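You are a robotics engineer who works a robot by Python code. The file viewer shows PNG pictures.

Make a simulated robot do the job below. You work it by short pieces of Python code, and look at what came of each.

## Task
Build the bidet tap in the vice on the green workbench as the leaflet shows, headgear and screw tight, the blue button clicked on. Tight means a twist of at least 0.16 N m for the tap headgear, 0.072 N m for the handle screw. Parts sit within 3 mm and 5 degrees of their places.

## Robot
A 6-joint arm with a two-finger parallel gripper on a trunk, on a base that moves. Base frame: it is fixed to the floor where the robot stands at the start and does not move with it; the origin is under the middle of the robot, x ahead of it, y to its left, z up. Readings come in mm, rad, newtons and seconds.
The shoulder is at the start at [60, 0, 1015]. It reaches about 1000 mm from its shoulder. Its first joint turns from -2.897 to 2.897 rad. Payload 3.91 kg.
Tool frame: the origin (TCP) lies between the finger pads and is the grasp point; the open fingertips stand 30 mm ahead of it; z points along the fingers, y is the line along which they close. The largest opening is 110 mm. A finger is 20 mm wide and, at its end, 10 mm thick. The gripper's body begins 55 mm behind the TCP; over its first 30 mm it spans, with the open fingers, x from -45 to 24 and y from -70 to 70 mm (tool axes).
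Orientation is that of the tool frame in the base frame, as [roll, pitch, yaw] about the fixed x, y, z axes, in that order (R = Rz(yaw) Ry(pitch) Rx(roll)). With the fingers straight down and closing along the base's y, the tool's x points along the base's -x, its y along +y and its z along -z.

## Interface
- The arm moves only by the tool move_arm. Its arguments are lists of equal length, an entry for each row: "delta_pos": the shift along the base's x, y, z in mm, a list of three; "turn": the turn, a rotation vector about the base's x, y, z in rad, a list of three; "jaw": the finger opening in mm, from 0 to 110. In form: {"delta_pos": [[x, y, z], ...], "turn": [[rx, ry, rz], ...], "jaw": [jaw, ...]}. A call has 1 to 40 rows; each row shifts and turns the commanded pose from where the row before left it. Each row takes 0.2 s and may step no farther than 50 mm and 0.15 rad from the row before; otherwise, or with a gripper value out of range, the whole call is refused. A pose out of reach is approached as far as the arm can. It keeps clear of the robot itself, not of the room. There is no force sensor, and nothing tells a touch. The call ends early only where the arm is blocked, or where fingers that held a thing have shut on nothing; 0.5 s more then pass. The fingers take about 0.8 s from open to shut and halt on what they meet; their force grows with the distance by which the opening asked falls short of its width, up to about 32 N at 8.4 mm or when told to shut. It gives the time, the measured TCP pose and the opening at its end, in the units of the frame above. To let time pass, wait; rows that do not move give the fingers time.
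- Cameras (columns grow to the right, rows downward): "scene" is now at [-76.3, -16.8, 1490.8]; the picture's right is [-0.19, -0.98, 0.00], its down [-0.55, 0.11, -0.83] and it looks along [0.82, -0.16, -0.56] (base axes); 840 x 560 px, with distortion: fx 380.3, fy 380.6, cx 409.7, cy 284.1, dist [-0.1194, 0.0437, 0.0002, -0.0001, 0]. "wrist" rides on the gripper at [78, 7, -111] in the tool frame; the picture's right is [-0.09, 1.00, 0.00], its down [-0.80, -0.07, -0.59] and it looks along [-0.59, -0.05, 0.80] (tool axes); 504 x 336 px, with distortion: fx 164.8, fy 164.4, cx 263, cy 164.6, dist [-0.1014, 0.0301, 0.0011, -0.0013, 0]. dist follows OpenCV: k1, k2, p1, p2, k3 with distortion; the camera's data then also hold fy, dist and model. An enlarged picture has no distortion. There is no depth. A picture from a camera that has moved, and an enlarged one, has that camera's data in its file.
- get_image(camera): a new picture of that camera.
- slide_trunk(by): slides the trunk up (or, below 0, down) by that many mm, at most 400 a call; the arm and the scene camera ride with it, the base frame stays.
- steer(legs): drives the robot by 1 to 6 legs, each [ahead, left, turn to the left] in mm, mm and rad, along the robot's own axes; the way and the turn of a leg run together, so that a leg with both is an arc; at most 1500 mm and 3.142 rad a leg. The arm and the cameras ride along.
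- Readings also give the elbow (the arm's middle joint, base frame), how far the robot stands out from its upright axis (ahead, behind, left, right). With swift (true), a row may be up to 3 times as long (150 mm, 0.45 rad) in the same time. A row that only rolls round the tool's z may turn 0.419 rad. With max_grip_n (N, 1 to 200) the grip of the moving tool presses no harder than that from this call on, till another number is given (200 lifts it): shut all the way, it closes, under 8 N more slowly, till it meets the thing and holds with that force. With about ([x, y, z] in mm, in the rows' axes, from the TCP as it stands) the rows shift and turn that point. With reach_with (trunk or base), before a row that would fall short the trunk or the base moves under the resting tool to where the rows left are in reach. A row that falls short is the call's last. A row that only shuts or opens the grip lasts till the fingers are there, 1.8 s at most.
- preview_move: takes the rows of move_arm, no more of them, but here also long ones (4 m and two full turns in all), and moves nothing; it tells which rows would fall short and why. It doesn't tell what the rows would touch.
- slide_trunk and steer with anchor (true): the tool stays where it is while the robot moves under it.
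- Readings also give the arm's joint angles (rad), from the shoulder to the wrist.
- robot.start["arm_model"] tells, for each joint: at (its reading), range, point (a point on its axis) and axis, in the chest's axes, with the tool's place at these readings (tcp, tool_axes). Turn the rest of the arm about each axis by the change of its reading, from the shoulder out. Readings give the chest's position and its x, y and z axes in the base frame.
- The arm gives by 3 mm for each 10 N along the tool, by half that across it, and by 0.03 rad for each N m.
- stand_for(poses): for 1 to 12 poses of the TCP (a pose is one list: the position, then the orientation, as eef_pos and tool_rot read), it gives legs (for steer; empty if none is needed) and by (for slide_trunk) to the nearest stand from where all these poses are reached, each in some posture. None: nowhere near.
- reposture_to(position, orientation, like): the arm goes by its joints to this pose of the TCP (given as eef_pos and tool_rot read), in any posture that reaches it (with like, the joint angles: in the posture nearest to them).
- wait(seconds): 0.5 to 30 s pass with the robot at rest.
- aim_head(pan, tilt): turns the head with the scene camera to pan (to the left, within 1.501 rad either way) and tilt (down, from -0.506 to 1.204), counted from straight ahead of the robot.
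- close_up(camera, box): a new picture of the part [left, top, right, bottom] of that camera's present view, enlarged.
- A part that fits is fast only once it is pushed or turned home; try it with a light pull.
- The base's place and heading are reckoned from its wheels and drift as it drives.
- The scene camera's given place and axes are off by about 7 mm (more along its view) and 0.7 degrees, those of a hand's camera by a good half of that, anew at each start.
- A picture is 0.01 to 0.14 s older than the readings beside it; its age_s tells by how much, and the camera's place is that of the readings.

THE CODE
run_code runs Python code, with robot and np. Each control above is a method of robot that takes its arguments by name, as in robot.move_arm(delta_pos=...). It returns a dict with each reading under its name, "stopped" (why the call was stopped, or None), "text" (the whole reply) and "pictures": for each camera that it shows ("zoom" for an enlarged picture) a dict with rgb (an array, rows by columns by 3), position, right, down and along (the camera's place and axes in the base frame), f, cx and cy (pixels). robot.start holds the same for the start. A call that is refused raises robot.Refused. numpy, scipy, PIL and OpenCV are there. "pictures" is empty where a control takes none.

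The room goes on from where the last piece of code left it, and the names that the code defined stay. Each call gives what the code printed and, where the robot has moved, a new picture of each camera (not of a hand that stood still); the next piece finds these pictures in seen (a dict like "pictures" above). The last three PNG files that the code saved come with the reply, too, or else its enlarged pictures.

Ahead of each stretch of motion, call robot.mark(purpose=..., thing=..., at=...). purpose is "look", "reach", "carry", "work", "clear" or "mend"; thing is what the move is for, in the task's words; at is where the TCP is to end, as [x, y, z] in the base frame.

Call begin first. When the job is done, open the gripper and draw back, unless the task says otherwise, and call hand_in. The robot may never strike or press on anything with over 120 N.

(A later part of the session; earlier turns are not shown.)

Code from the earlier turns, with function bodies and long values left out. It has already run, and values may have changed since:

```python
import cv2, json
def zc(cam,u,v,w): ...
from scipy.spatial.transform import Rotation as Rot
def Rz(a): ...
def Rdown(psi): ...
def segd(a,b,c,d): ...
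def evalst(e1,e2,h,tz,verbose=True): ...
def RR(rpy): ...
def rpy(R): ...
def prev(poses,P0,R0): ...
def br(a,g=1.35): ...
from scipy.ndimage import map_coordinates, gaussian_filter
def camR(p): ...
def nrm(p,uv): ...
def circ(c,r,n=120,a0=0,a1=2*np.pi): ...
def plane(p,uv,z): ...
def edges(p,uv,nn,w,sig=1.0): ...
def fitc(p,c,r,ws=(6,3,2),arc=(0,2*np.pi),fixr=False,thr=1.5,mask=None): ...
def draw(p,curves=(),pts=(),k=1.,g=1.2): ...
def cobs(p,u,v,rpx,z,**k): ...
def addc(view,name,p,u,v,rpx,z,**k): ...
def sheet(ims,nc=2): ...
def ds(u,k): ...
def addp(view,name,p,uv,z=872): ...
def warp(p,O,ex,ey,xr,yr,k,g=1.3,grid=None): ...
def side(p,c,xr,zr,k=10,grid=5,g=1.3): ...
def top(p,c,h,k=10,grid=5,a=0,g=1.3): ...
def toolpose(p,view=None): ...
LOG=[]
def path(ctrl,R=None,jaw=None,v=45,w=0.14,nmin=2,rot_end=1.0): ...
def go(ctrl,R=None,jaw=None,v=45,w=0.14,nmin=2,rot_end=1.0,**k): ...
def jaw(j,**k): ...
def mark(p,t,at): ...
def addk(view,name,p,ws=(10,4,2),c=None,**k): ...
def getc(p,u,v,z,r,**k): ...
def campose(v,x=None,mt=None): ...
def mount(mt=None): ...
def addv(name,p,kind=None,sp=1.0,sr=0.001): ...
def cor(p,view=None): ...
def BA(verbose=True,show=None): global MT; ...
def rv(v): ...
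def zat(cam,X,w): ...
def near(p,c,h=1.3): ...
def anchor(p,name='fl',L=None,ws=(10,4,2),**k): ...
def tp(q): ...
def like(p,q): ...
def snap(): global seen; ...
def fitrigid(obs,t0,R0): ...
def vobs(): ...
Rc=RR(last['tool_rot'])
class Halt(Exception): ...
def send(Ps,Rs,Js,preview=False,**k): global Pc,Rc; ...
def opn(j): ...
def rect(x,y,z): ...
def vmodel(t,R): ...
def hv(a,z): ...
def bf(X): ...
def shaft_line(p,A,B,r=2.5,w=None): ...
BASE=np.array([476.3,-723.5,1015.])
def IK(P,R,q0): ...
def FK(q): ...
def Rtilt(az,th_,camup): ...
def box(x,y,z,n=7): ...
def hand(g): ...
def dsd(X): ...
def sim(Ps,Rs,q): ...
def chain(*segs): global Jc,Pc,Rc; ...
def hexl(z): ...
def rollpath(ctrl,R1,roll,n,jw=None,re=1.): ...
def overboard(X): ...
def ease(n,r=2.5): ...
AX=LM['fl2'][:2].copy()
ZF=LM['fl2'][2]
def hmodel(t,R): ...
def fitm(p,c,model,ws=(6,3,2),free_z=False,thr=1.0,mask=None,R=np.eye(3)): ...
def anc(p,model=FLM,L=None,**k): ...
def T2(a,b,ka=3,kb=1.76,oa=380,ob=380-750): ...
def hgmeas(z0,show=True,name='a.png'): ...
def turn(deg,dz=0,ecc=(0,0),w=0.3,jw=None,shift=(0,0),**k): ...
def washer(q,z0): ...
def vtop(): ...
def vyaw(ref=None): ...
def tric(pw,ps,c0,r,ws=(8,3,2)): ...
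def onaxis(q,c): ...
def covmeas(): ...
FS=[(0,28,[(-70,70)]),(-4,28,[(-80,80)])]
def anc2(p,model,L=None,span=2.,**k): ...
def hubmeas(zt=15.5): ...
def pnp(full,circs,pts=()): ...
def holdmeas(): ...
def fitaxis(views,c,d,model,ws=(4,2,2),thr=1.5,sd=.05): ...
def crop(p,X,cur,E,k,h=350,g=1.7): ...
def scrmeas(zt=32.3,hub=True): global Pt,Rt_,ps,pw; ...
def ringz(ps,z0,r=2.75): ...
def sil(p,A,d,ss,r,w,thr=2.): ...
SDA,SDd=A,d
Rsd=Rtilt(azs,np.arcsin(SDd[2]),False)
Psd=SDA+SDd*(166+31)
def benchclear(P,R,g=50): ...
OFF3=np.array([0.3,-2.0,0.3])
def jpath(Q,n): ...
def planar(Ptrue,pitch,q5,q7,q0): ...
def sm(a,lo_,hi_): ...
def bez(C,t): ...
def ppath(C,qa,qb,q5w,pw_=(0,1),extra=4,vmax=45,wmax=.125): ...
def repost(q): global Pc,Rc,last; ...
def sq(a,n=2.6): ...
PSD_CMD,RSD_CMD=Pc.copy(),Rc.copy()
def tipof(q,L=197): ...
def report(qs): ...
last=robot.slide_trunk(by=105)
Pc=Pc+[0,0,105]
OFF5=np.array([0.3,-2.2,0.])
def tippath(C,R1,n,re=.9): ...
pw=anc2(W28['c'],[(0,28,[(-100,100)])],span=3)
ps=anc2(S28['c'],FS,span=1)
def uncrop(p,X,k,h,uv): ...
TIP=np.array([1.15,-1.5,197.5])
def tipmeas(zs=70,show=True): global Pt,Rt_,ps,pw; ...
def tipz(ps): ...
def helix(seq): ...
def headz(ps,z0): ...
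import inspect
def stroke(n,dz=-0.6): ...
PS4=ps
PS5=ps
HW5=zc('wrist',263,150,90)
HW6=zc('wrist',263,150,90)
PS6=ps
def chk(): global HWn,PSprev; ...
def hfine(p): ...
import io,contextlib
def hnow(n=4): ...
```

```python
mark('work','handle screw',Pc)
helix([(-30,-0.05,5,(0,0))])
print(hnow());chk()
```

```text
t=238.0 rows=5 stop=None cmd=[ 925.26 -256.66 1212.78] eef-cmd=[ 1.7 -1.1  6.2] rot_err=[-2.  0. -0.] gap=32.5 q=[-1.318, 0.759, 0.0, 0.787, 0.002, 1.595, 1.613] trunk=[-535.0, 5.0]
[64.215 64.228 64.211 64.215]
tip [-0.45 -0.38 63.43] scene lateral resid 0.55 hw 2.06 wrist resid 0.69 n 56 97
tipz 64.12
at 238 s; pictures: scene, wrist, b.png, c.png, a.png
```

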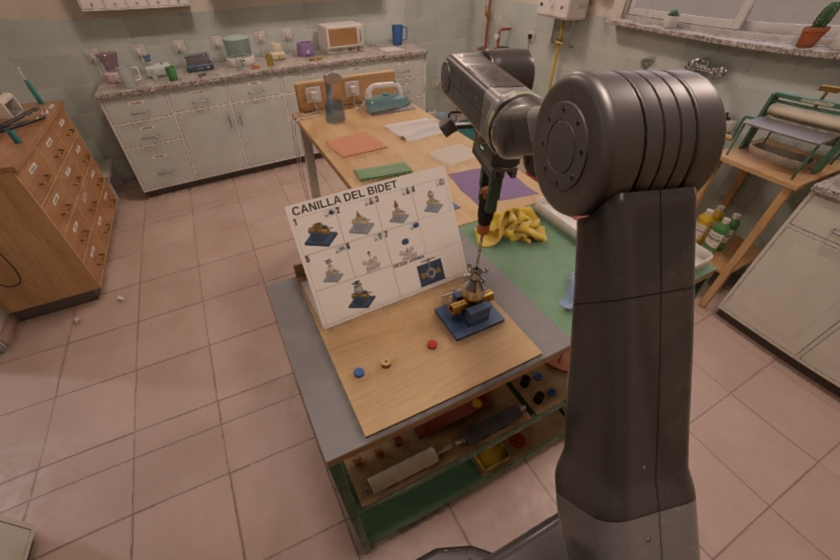

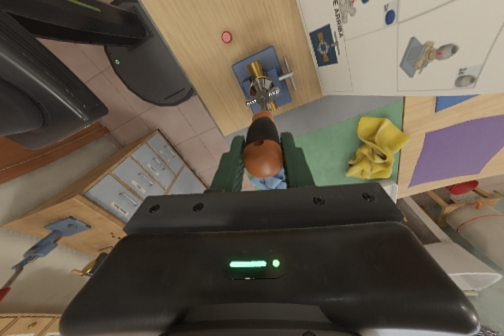

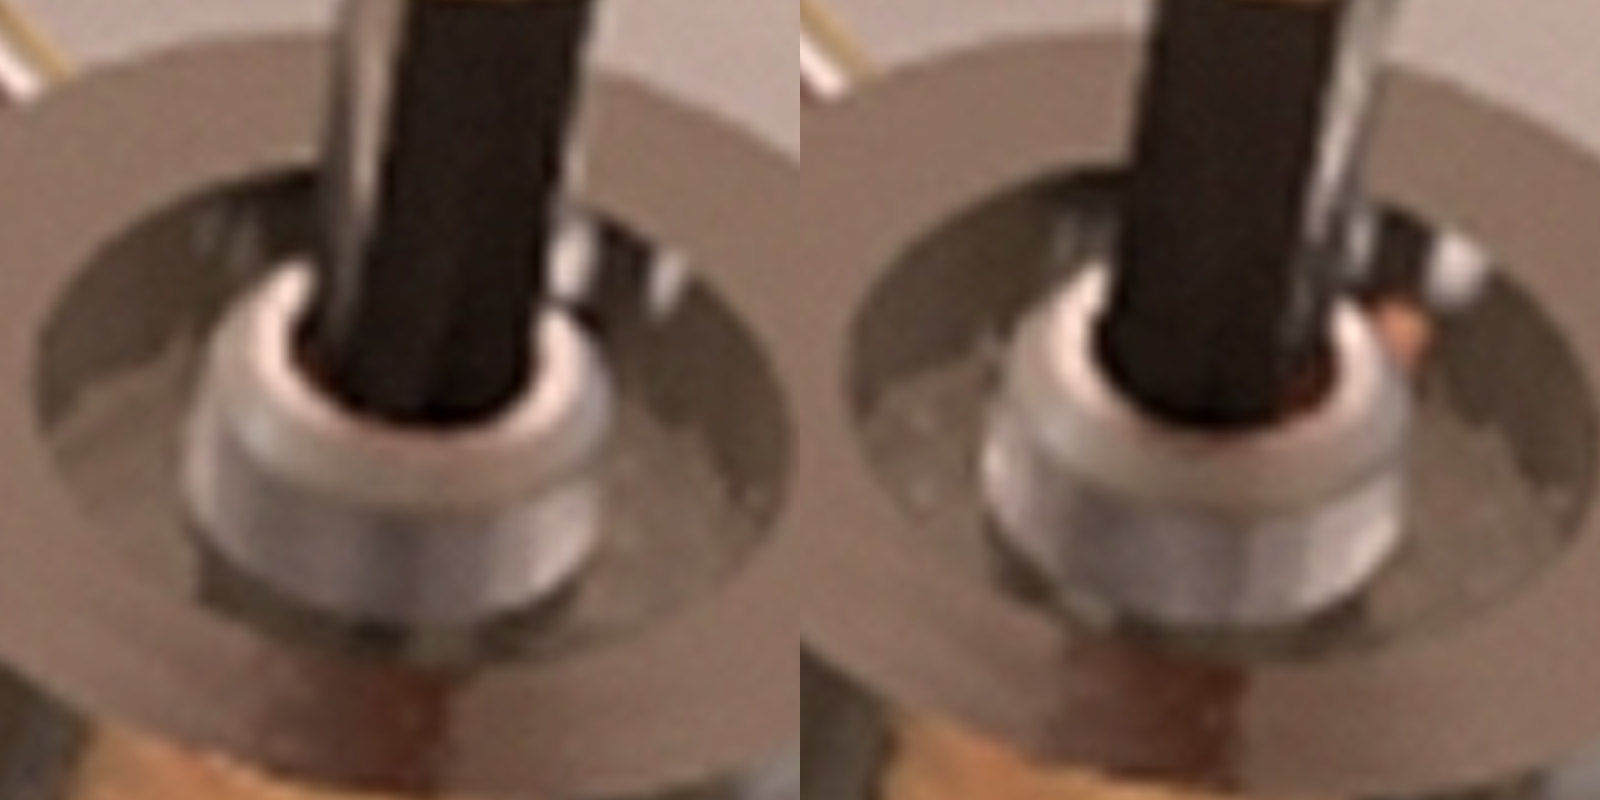

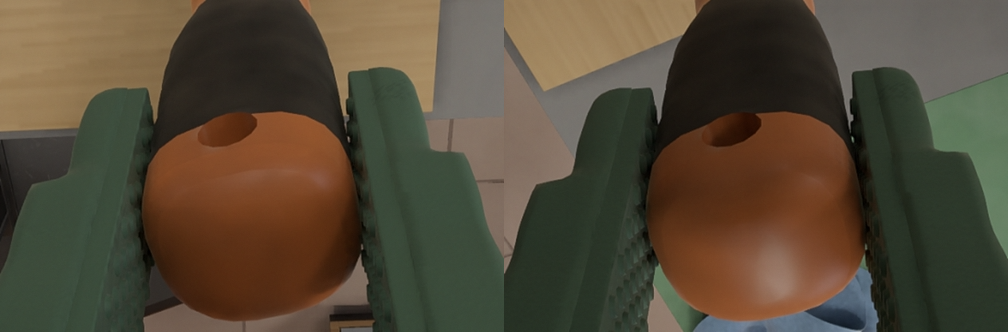

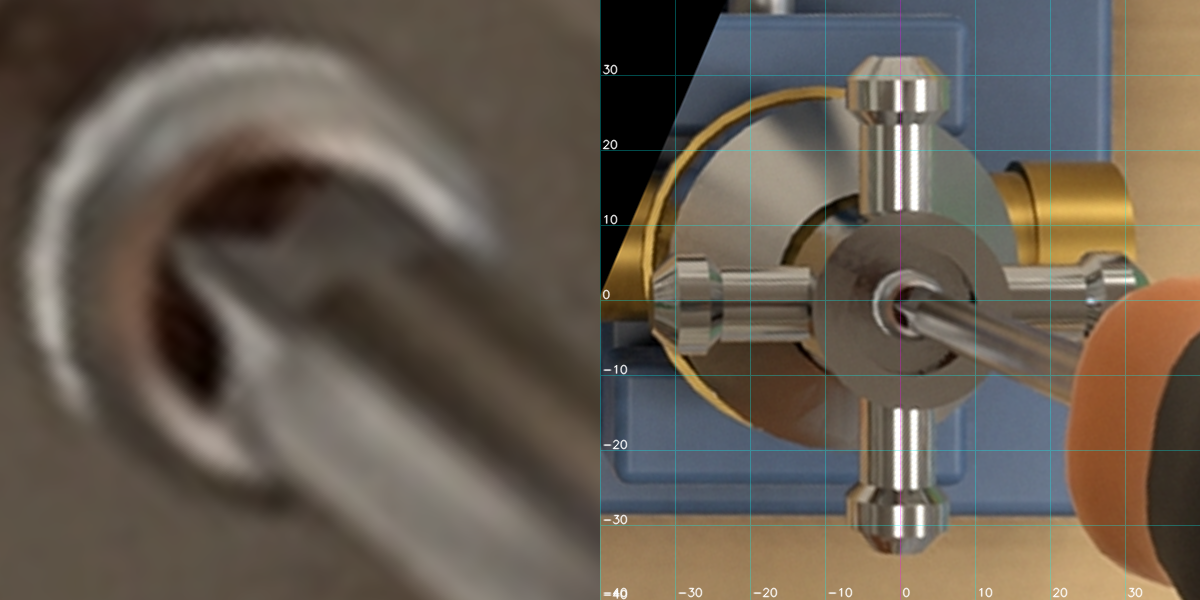

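```python
mark('work','handle screw',Pc)
helix([(-25,-0.05,5,(0,0))])
print(hnow());chk()
```

```text
t=239.2 rows=5 stop=None cmd=[ 925.33 -257.48 1212.73] eef-cmd=[ 1.  -2.5  6. ] rot_err=[-1. -5.  7.] gap=32.5 q=[-1.318, 0.754, 0.0, 0.796, -0.002, 1.587, 2.042] trunk=[-535.0, 5.0]
[64.225 64.222 64.23  64.22 ]
tip [-0.66 -0.3  63.36] scene lateral resid -0.17 hw 3.01 wrist resid 0.08 n 52 98
tipz 63.97
at 239 s; pictures: scene, wrist, b.png, c.png, a.png
```

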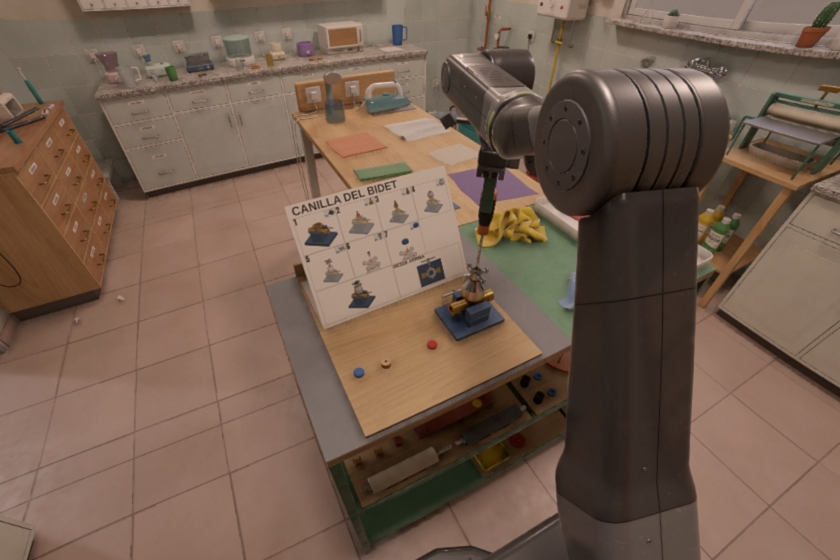

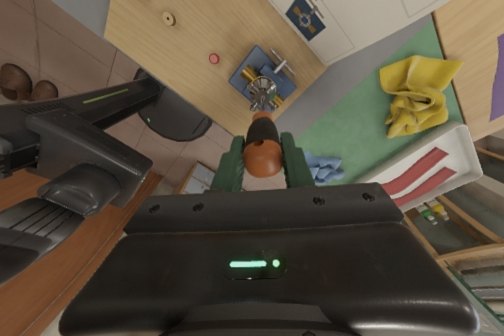

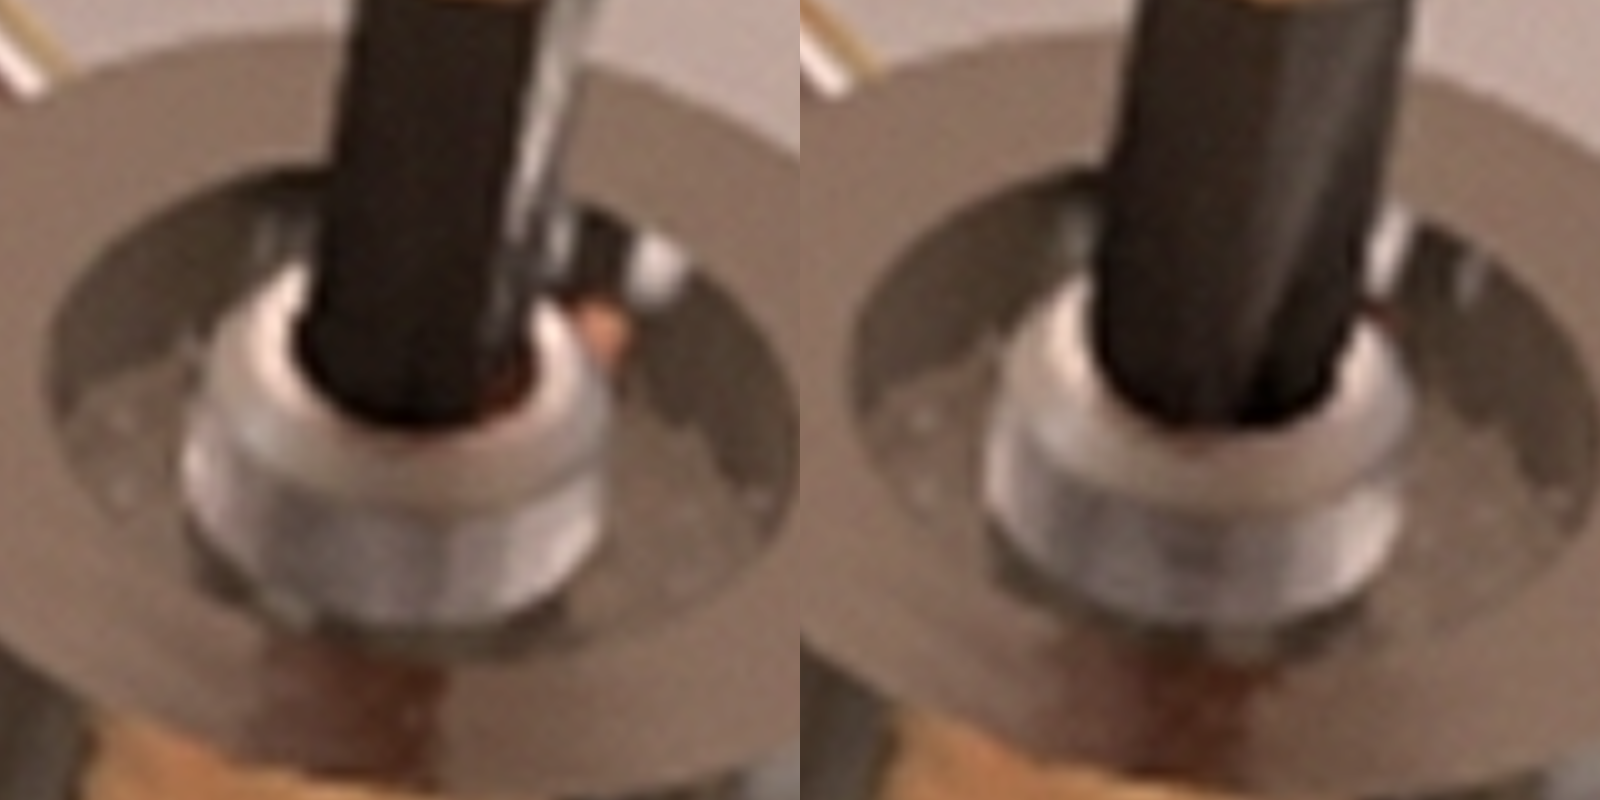

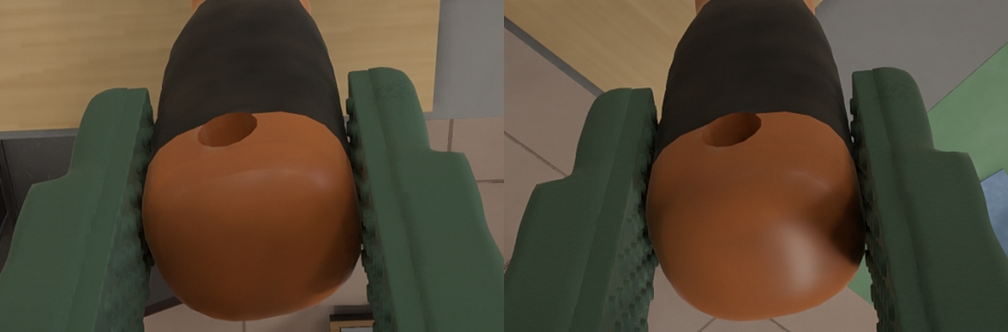

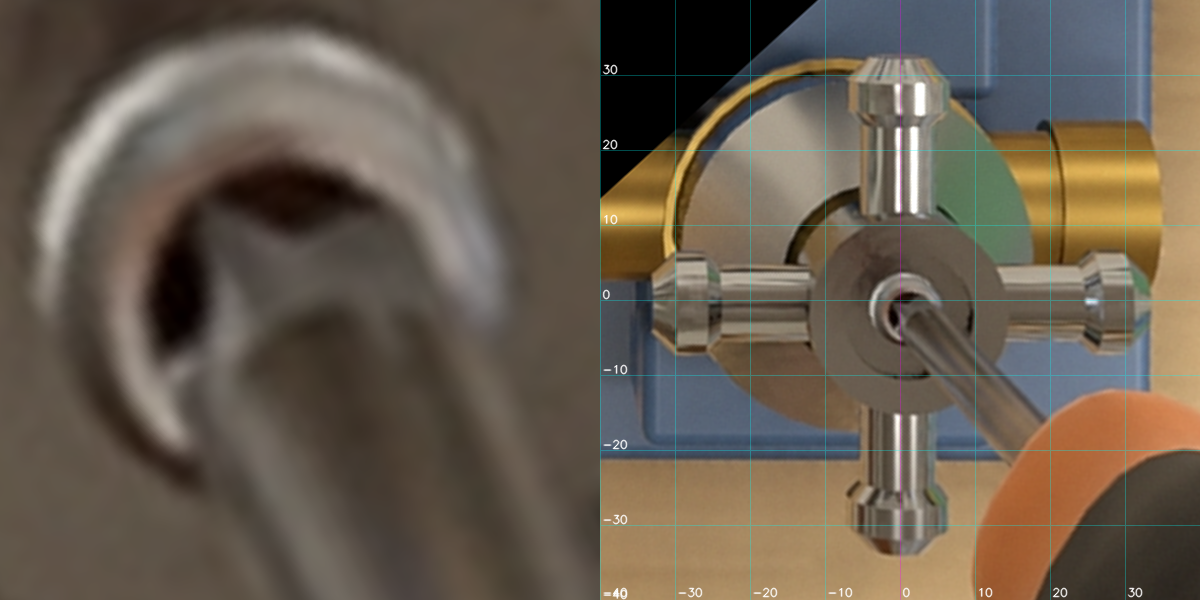

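```python
HW7=HWn;W7=seen['wrist'];PW7=pw
mark('work','handle screw',Pc)
helix([(-8,0,3,(0,0))])
print(hnow());chk()
def hshift(a,b,box=(190,105,270,155)):
    x0,y0,x1,y1=box
    ga=cv2.Canny(a,1,1)
    f=lambda im:gaussian_filter(np.hypot(*np.gradient(gaussian_filter(np.log(im.astype(float)[...,0]+10),1))),1).astype(np.float32)
    A=f(a)[y0:y1,x0:x1];B=f(b)[y0-8:y1+8,x0-20:x1+20]
    m=cv2.matchTemplate(B,A,cv2.TM_CCOEFF_NORMED);j,i=np.unravel_index(m.argmax(),m.shape)
    sub=lambda a,b,c:(a-c)/(2*(a-2*b+c))
    return round(i-20+sub(*m[j,i-1:i+2]),2),j-8,round(float(m.max()),2)
print(hshift(HW6['rgb'],HW5['rgb']),hshift(HW6['rgb'],HW7['rgb']),hshift(HW6['rgb'],HWn['rgb']))
```

```text
t=240.1 rows=3 stop=None cmd=[ 925.27 -257.74 1212.73] eef-cmd=[ 1.  -2.8  6. ] rot_err=[ 4. -4. 12.] gap=32.5 q=[-1.318, 0.752, 0.0, 0.799, -0.002, 1.585, 2.178] trunk=[-535.0, 5.0]
[64.223 64.23  64.229 64.217]
tip [-0.48 -0.3  62.49] scene lateral resid -0.09 hw 3.04 wrist resid 0.52 n 60 97
tipz 63.92
(np.float64(-0.09), np.int64(0), 0.99) (np.float64(-0.05), np.int64(0), 0.97) (np.float64(0.02), np.int64(0), 0.98)
at 240 s; pictures: scene, wrist, b.png, c.png, a.png
```

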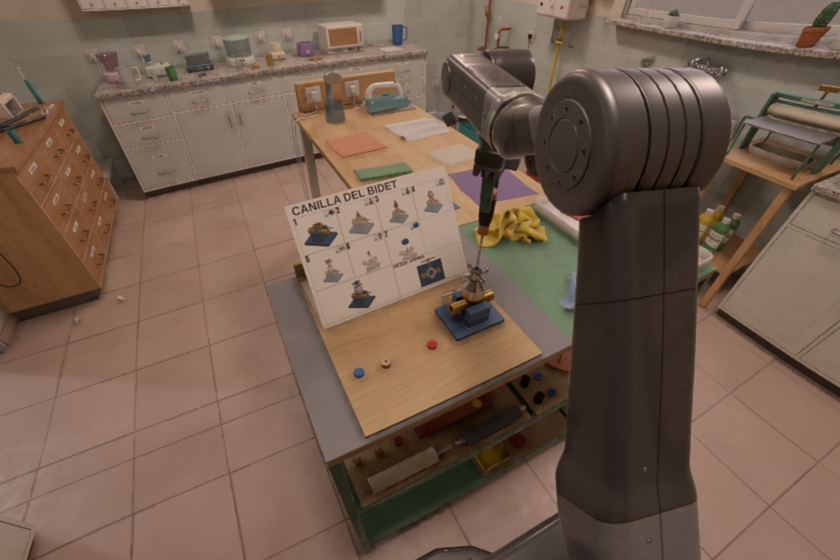

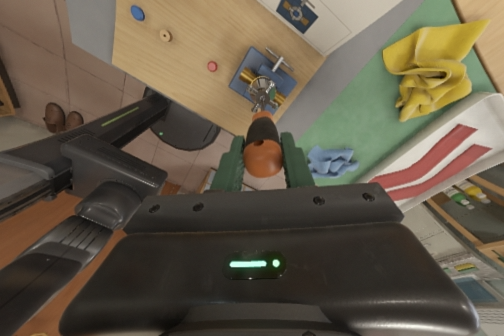

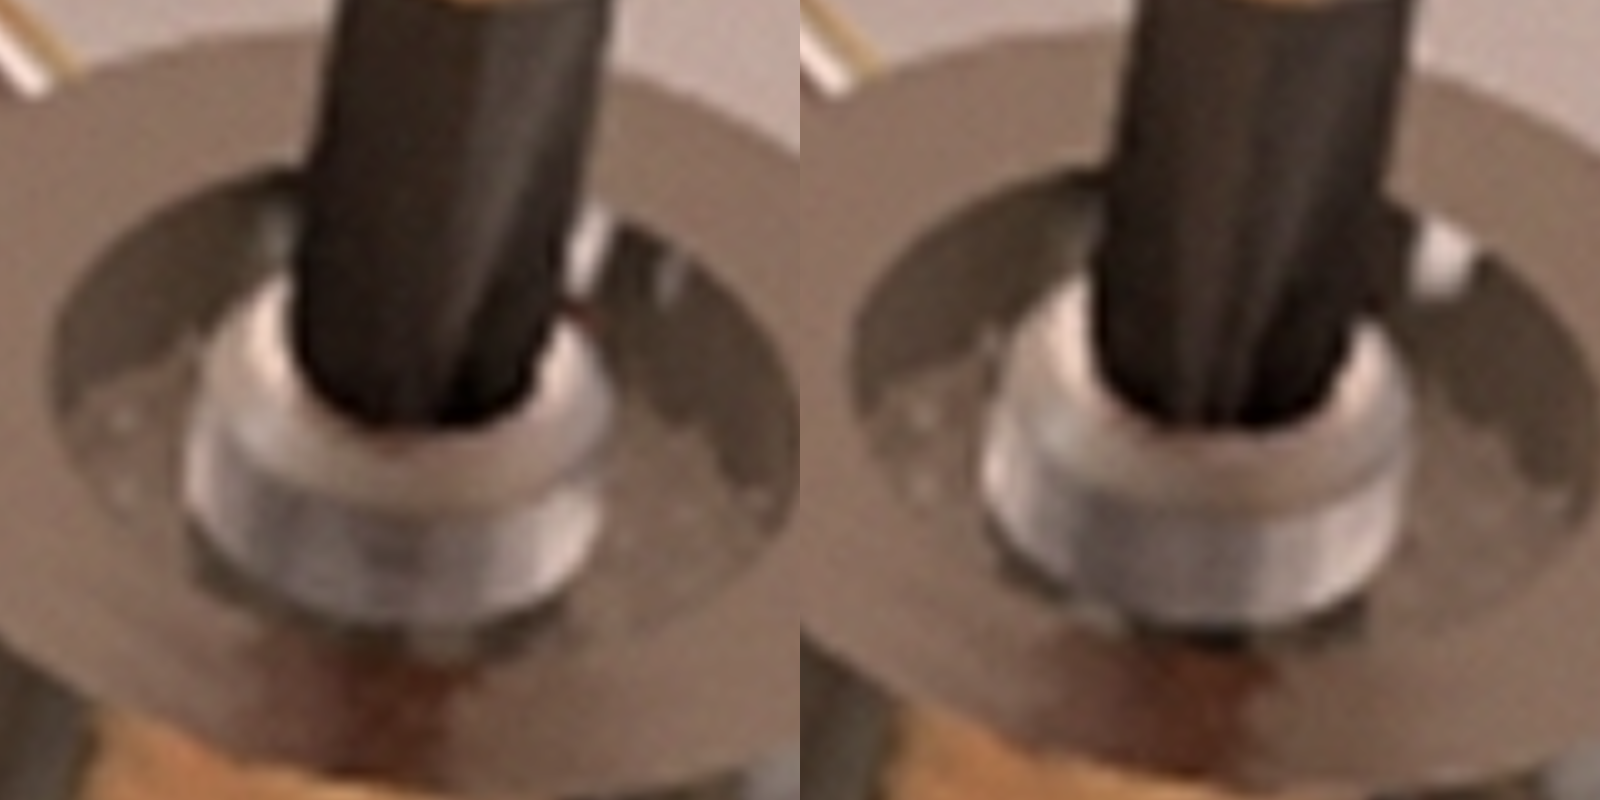

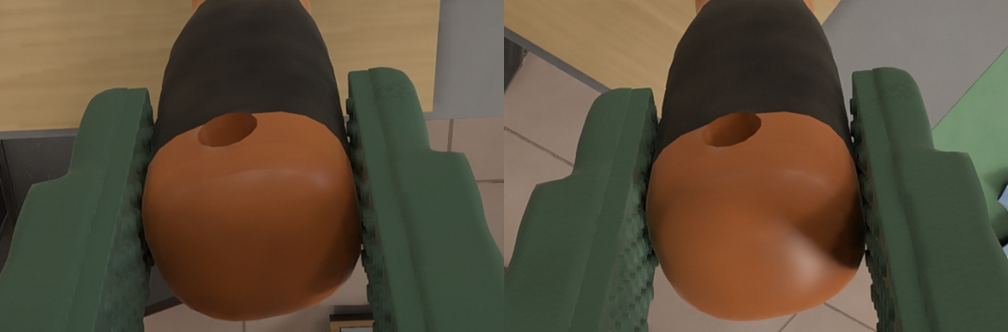

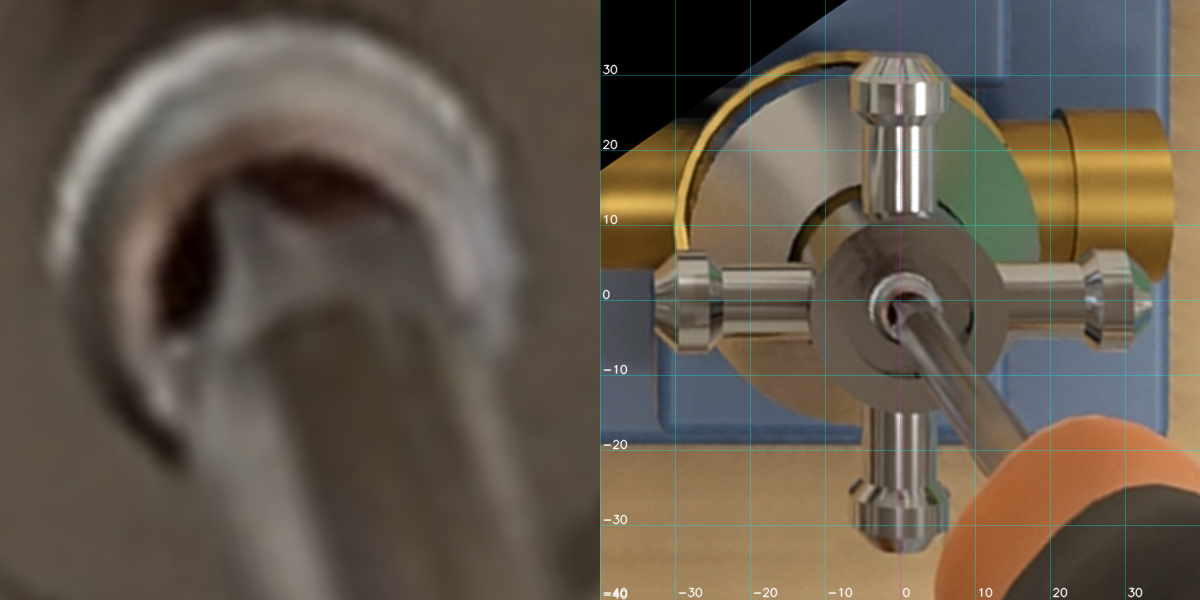

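```python
mark('clear','screwdriver',Pc+[0,0,25])
helix([(1.0,1,1,(0,0)),(0,24,5,(0,0))])
print(hnow(2));chk()
```

```text
t=241.7 rows=6 stop=None cmd=[ 925.28 -257.71 1237.73] eef-cmd=[ 1.5 -1.8  3.5] rot_err=[-0. -2.  2.] gap=32.5 q=[-1.318, 0.747, 0.0, 0.745, -0.002, 1.646, 2.171] trunk=[-535.0, 5.0]
[64.227 64.222]
tip [ 0.33  1.56 86.61] scene lateral resid -1.26 hw 3.04 wrist resid -0.0 n 44 97
tipz 59.22
at 242 s; pictures: scene, wrist, b.png, c.png, a.png
```

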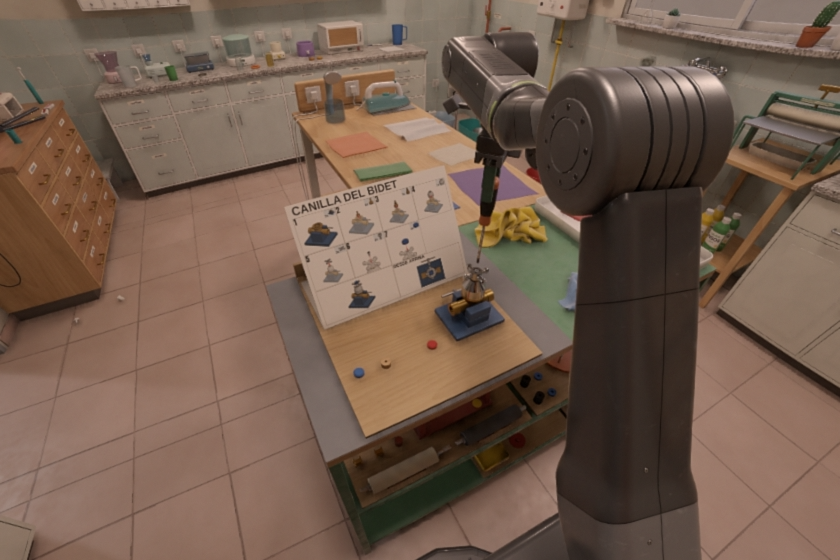

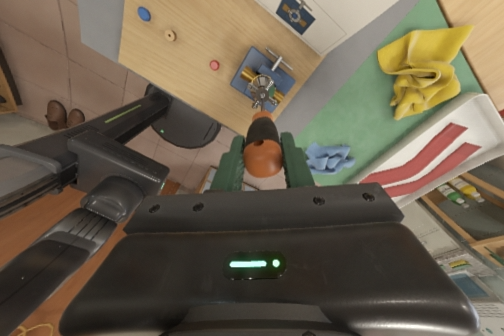

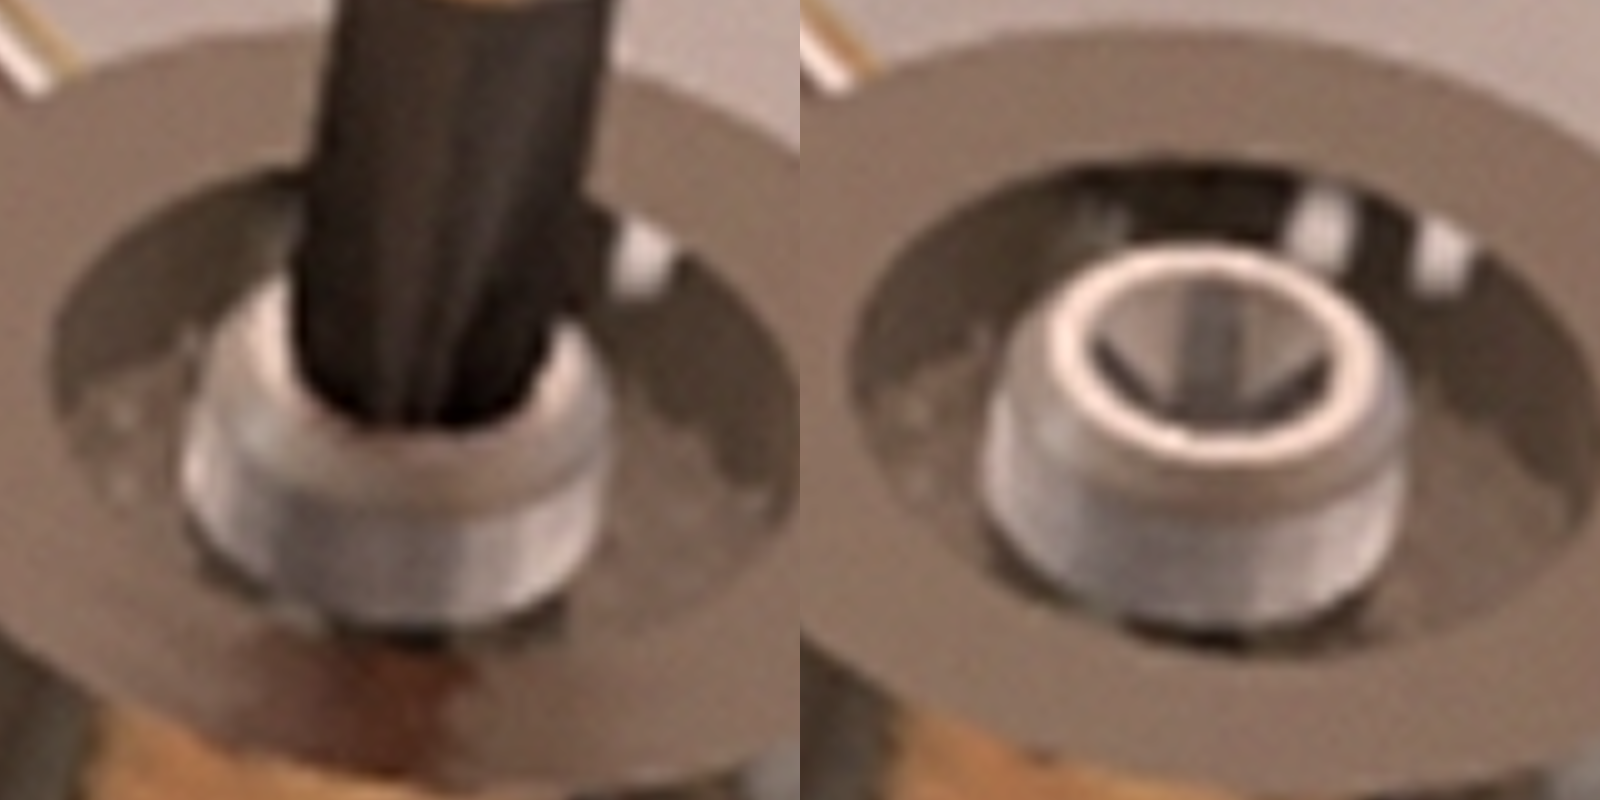

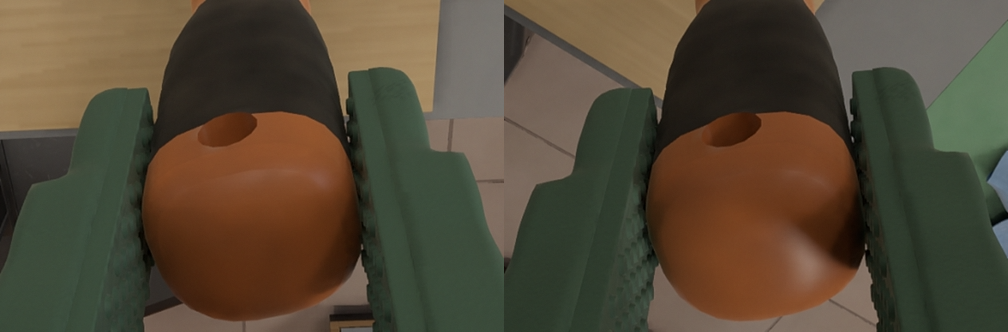

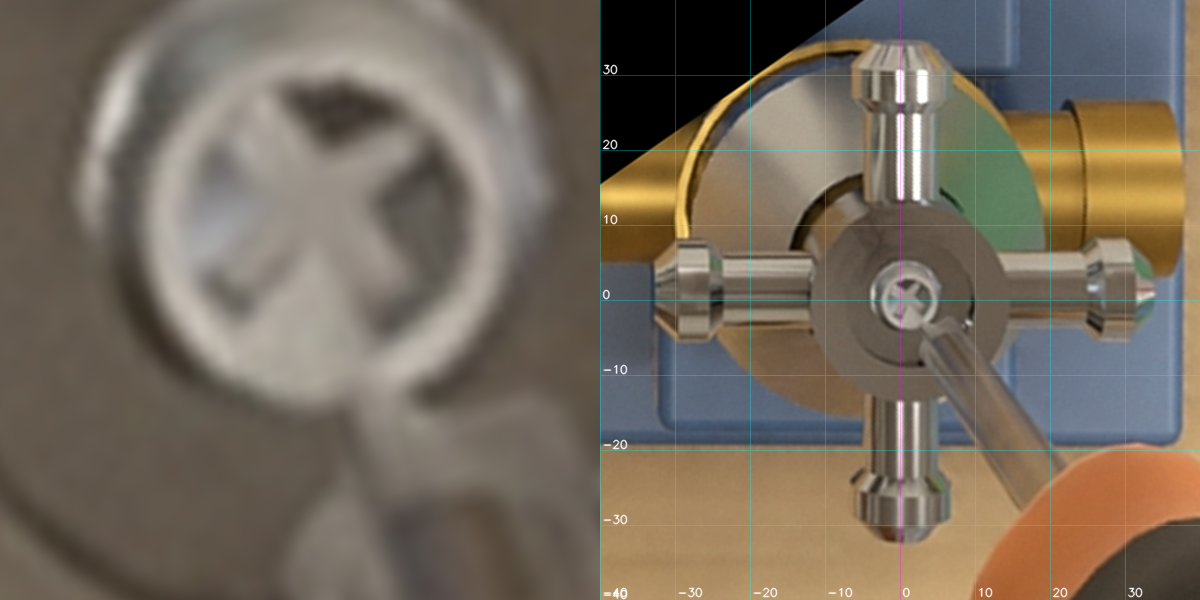

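```python
for i,(P,R,r) in enumerate(LOG):
    e=Rot.from_matrix(RR(r['tool_rot'])@R.T).as_rotvec()*1e3
    print(i,r['time_s'],P.round(1),(np.array(r['eef_pos'])-P).round(1),e.round(0),r['finger_gap'],r['joint angles'],r['trunk travel left (down, up)'][1])
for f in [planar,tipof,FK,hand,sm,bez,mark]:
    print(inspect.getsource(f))
print(OFF3,OFF5,BASE,Psd,PSD_CMD,rpy(Rsd),rpy(RSD_CMD))
```

```text
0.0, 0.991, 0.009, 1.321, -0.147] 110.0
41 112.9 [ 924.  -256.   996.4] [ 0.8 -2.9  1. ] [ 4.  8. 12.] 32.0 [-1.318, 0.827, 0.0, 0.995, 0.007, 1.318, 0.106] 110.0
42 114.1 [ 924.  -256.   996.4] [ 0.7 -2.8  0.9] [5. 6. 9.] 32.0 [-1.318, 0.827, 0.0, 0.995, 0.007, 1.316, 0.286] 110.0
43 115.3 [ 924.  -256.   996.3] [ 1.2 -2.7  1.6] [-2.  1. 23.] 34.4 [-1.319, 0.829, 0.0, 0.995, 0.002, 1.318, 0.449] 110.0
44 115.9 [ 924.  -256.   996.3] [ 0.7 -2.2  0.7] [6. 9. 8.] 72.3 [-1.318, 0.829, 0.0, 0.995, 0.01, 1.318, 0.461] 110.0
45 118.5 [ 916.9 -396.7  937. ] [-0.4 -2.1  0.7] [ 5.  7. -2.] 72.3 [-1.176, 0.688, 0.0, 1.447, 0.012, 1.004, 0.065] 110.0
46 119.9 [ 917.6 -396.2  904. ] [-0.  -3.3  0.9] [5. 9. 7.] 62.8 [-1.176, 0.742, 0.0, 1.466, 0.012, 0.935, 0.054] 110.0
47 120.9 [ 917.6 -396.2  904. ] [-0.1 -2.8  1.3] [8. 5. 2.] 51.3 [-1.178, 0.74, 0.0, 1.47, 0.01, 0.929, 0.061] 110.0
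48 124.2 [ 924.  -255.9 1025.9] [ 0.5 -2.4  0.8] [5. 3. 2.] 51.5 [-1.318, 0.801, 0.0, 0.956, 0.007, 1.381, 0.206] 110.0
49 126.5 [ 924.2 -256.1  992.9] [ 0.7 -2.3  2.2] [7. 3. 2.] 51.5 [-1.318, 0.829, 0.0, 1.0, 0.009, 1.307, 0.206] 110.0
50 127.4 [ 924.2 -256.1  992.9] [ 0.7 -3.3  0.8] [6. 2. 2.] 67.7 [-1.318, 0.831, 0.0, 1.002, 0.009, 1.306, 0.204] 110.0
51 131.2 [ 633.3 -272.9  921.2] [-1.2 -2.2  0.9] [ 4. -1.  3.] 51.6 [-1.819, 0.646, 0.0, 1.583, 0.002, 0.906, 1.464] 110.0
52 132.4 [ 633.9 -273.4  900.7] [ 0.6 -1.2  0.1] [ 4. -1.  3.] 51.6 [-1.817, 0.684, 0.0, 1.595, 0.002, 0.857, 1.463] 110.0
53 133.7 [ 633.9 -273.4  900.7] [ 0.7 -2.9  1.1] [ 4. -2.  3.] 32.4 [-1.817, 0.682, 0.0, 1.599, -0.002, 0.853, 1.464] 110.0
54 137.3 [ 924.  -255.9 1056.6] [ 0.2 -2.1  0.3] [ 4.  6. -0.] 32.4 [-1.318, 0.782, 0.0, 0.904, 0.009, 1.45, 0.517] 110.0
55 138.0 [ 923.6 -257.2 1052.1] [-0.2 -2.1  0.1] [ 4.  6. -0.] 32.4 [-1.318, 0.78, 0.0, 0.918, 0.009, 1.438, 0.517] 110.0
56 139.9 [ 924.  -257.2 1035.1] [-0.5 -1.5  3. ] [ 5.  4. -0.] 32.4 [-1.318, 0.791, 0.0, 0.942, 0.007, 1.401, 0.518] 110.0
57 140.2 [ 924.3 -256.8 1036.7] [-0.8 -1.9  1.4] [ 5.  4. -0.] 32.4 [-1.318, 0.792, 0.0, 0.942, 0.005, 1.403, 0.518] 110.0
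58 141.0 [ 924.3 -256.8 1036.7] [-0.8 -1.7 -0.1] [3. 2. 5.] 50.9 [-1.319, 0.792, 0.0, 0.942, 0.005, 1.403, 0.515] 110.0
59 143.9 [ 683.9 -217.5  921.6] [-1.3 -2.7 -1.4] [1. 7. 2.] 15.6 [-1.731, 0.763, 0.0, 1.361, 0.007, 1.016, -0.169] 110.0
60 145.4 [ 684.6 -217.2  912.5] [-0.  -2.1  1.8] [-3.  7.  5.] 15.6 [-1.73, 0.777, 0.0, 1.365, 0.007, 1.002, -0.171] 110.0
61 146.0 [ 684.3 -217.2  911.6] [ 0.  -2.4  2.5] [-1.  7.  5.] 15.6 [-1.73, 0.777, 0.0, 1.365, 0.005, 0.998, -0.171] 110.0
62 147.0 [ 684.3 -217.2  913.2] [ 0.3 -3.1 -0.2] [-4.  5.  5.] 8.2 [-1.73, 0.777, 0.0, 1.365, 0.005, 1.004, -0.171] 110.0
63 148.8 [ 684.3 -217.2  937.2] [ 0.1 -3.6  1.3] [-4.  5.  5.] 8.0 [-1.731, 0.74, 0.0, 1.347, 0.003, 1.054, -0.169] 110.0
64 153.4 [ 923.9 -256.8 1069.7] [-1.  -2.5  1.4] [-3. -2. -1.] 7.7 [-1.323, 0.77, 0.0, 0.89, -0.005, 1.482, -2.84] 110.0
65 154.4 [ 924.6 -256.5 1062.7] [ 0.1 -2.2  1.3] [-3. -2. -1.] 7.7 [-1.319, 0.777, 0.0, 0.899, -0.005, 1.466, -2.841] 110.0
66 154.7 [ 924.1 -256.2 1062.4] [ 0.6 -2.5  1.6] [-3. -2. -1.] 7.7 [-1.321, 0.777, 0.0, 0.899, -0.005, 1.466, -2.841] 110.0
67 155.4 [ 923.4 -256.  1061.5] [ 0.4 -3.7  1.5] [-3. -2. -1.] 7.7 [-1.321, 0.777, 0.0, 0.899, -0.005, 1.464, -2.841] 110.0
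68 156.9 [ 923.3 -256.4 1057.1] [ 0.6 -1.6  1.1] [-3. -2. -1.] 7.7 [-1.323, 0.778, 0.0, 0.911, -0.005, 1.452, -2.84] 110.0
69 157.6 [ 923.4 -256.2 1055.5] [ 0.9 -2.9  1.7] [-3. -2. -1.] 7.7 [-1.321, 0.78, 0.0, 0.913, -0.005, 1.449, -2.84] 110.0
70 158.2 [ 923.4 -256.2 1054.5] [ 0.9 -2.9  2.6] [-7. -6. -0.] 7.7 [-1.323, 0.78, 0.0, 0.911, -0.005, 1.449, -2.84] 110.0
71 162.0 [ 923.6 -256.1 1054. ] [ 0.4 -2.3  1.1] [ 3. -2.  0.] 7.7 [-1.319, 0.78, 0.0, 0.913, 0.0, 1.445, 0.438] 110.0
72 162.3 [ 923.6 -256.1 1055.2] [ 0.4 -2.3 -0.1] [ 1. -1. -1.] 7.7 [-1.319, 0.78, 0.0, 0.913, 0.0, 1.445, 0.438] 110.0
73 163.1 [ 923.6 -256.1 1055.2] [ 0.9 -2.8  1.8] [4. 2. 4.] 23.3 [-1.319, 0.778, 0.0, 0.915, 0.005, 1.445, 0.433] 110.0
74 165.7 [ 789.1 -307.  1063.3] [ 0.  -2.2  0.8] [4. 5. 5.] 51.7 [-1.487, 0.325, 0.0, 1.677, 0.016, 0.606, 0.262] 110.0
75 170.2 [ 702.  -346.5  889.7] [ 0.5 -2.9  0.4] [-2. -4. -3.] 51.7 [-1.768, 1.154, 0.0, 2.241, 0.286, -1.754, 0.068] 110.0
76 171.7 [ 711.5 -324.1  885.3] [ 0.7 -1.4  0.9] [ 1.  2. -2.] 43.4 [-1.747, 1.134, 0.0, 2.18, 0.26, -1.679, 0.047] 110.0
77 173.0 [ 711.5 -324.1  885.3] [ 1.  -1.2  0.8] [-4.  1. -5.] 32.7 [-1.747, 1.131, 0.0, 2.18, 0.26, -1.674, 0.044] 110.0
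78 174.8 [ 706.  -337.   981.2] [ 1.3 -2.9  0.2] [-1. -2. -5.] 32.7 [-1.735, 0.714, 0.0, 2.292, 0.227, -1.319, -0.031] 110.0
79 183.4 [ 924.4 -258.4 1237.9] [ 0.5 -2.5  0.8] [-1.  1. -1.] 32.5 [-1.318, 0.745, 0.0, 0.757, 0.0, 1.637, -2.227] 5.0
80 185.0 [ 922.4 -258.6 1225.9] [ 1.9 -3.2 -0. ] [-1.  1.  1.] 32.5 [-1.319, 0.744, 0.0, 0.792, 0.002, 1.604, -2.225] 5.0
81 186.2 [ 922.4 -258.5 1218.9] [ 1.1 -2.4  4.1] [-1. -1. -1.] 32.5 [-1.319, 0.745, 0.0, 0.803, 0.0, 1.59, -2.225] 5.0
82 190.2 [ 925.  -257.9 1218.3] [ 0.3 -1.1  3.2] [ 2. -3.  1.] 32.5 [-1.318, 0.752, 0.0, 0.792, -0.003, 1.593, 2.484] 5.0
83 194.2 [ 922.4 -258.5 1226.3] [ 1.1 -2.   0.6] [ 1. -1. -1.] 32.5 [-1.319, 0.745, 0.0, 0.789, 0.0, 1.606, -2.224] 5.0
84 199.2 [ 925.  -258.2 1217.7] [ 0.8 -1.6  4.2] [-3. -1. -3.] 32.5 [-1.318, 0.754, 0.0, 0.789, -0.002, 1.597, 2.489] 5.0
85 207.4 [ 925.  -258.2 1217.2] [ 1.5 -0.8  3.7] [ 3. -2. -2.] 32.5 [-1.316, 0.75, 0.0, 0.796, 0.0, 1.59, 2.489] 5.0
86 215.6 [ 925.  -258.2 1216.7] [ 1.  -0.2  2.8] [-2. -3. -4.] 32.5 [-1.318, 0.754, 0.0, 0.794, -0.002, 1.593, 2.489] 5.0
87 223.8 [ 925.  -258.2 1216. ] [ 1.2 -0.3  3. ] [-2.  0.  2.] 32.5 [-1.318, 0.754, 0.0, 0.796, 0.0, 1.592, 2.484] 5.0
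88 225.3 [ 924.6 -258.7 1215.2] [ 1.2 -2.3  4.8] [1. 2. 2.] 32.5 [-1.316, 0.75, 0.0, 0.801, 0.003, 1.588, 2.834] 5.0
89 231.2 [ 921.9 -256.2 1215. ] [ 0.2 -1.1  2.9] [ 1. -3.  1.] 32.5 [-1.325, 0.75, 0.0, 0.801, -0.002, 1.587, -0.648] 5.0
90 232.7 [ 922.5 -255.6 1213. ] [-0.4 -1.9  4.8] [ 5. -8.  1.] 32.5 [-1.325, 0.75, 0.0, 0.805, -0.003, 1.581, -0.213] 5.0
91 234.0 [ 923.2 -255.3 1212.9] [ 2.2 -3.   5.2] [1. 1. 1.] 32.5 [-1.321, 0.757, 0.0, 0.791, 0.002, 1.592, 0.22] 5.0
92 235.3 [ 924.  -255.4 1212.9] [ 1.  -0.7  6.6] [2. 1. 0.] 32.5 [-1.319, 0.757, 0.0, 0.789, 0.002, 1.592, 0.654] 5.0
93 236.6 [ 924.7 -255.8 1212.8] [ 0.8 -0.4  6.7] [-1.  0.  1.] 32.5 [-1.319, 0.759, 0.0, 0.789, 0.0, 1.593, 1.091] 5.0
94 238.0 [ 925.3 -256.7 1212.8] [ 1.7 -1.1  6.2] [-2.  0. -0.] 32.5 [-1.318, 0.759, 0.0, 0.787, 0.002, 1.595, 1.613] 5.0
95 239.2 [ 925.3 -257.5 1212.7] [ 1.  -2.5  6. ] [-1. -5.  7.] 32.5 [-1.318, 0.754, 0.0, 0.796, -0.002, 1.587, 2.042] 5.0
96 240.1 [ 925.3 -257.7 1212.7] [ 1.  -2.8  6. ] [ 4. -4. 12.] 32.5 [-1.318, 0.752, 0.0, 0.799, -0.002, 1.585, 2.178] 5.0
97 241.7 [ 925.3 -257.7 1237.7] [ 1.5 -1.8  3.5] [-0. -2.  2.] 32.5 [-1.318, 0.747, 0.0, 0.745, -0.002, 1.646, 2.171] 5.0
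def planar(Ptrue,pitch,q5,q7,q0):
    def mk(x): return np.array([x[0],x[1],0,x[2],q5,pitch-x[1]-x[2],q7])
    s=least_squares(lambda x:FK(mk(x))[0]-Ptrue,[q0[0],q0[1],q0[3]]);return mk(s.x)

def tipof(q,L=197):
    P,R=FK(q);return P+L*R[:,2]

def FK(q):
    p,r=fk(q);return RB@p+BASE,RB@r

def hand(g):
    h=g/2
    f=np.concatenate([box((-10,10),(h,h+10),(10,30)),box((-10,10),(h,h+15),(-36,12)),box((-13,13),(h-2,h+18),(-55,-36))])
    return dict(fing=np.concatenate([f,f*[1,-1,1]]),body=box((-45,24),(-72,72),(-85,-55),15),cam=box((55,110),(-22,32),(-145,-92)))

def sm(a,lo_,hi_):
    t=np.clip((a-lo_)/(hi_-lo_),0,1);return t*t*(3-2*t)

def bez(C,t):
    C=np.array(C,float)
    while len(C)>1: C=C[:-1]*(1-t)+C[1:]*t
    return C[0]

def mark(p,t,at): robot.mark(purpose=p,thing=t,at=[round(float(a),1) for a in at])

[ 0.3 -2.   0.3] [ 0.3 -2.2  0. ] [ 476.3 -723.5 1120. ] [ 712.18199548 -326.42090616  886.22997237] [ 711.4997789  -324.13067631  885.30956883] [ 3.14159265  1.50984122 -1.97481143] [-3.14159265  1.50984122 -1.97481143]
at 242 s; pictures: none, as the robot has not moved
```

```python
am=robot.start['arm_model']
try:
    print([ (j['range']) for j in am['joints']])
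except Exception as e: print(am)
q0=np.array([-1.747,1.131,0,2.18,0.26,-1.674,0.044])
for dz in [0,50,100,200]:
    print(dz,IK(PSD_CMD+OFF3+[0,0,dz],RSD_CMD,q0))
print(TIP, bf(SDA), bf(Psd+Rsd@TIP), bf(Psd), benchclear(Psd,Rsd))
print(Rsd.T@(SDA-Psd))
```

```text
{'at': [-1.18089, 0.32428, 0.0, 1.34408, 0.0, 1.47306, 1.18089], 'range': [[-2.86234, 2.86234], [-1.46608, 2.05949], [0.0, 0.0], [0.03491, 2.6529], [-2.86234, 2.86234], [-2.00713, 2.00713], [-3.00197, 3.00197]], 'point': [[60.0, -0.9, -179.9], [59.9, -1.1, 0.1], [75.6, 36.7, 122.4], [94.0, 81.3, 423.7], [135.7, 182.9, 362.9], [288.6, 383.5, 339.2], [288.6, 383.6, 269.2]], 'axis': [[0.0001, 0.0011, -1.0], [-0.9249, 0.3801, 0.0004], [0.0, 0.0, 0.0], [-0.9249, 0.3801, 0.0004], [0.3783, 0.9206, -0.0964], [-0.9249, 0.3801, 0.0003], [0.0001, 0.0011, -1.0]], 'slides': [False, False, False, False, False, False, False], 'tcp': [288.6, 383.7, 134.2], 'tool_axes': [[-1.0, 0.0, -0.0001], [0.0, 1.0, 0.0011], [0.0001, 0.0011, -1.0]]}
0 (array([-1.74302938,  1.46259443,  0.        ,  2.01163451,  0.26185033, -1.8307897 ,  0.0847354 ]), np.float64(4.999472117976369e-13))
50 (array([-1.74321105,  1.31843287,  0.        ,  2.10000727,  0.2586309 , -1.7768626 ,  0.07004331]), np.float64(5.971320235212007e-12))
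100 (array([-1.74341443,  1.15555694,  0.        ,  2.17205726,  0.2550634 , -1.68899736,  0.04672654]), np.float64(7.319974267961125e-14))
200 (array([-1.74318194,  0.77139247,  0.        ,  2.24851654,  0.2572486 , -1.3911741 , -0.03096182]), np.float64(1.0511744407463939e-12))
[  1.15  -1.5  197.5 ] [183.9 237.1   5.8] [185.4 237.4   4.7] [164.6  41.4  17.8] {'fing': 5.9, 'body': 5.1, 'cam': 37.7}
[ -0.   0. 197.]
at 242 s; pictures: none, as the robot has not moved
```

```python
qA3=np.array([-1.53,0.33,0,1.62,0,0.55,0.55])
P3,R3=FK(qA3);T3=P3-OFF3+R3@TIP
T0=Pc+Rc@TIP
Ps,Rs,Js=tippath([(T0+T3)/2+[0,0,25],T3],R3,14,1.0)
qn=np.array(last['joint angles'])
print(sim([p+OFF3 for p in Ps],Rs,qn))
for p,r in zip(Ps,Rs): print(bf(p+r@TIP),round(np.linalg.norm((p+r@TIP)[:2]-AX)))
print(max(Rot.from_matrix(a@b.T).magnitude() for a,b in zip(Rs[1:],Rs[:-1])))
print(send(Ps,Rs,Js,preview=True))
qB3=np.array([-1.737,0.719,0,2.292,0.225,-1.325,-0.03])
report([qA3+(qB3-qA3)*a for a in np.linspace(0,1,11)])
```

```text
[[-1.33  0.74  0.77 -0.01  1.62  2.15  0.  ]
 [-1.35  0.71  0.82 -0.03  1.57  2.09  0.  ]
 [-1.4   0.66  0.91 -0.07  1.48  1.98  0.  ]
 [-1.43  0.6   1.   -0.1   1.39  1.87  0.  ]
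 [-1.47  0.55  1.1  -0.13  1.29  1.77  0.  ]
 [-1.5   0.51  1.19 -0.16  1.19  1.66  0.  ]
 [-1.53  0.46  1.27 -0.18  1.09  1.55  0.  ]
 [-1.54  0.42  1.35 -0.19  0.99  1.42  0.  ]
 [-1.56  0.39  1.43 -0.19  0.89  1.29  0.  ]
 [-1.56  0.36  1.5  -0.18  0.78  1.14  0.  ]
 [-1.56  0.34  1.56 -0.15  0.69  0.97  0.  ]
 [-1.55  0.33  1.6  -0.08  0.6   0.75  0.  ]
 [-1.53  0.33  1.62 -0.02  0.56  0.6   0.  ]
 [-1.53  0.33  1.62  0.    0.55  0.55  0.  ]]
[343.1 172.1 172.7] 4
[336.7 175.4 175. ] 11
[326.  180.8 178.4] 23
[315.4 186.2 181. ] 35
[304.7 191.6 182.8] 47
[294.  197.  183.9] 59
[283.4 202.5 184.3] 71
[272.7 207.9 183.9] 83
[262.  213.3 182.8] 95
[251.4 218.7 181. ] 107
[240.7 224.1 178.4] 119
[230.  229.6 175. ] 131
[223.6 232.8 172.7] 138
[221.5 233.9 171.8] 140
0.16485746137833382
every row is in reach
[221.8 233.2 173.6] leaf 142 tap 140 tcp h 331 [-1.53  0.33  1.62  0.    0.55  0.55]
[206.  255.6 156.6] leaf 114 tap 164 tcp h 304 [-1.55  0.37  1.69  0.02  0.36  0.49]
[192.4 272.1 143.5] leaf 94 tap 185 tcp h 280 [-1.57  0.41  1.75  0.05  0.18  0.43]
[181.6 282.8 134.5] leaf 80 tap 200 tcp h 259 [-1.59  0.45  1.82  0.07 -0.01  0.38]
[173.9 288.1 129.7] leaf 73 tap 209 tcp h 241 [-1.61  0.49  1.89  0.09 -0.2   0.32]
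[169.2 288.1 129.2] leaf 73 tap 213 tcp h 228 [-1.63  0.52  1.96  0.11 -0.39  0.26]
[167.3 283.3 133.1] leaf 79 tap 212 tcp h 218 [-1.65  0.56  2.02  0.14 -0.58  0.2 ]
[167.8 274.  141.7] leaf 91 tap 207 tcp h 212 [-1.67  0.6   2.09  0.16 -0.76  0.14]
[170.  260.6 155. ] leaf 109 tap 198 tcp h 210 [-1.7   0.64  2.16  0.18 -0.95  0.09]
[173.1 243.5 173.1] leaf 133 tap 188 tcp h 212 [-1.72  0.68  2.22  0.2  -1.14  0.03]
[176.2 223.1 196. ] leaf 162 tap 178 tcp h 219 [-1.74  0.72  2.29  0.22 -1.32 -0.03]
at 242 s; pictures: scene, wrist
```

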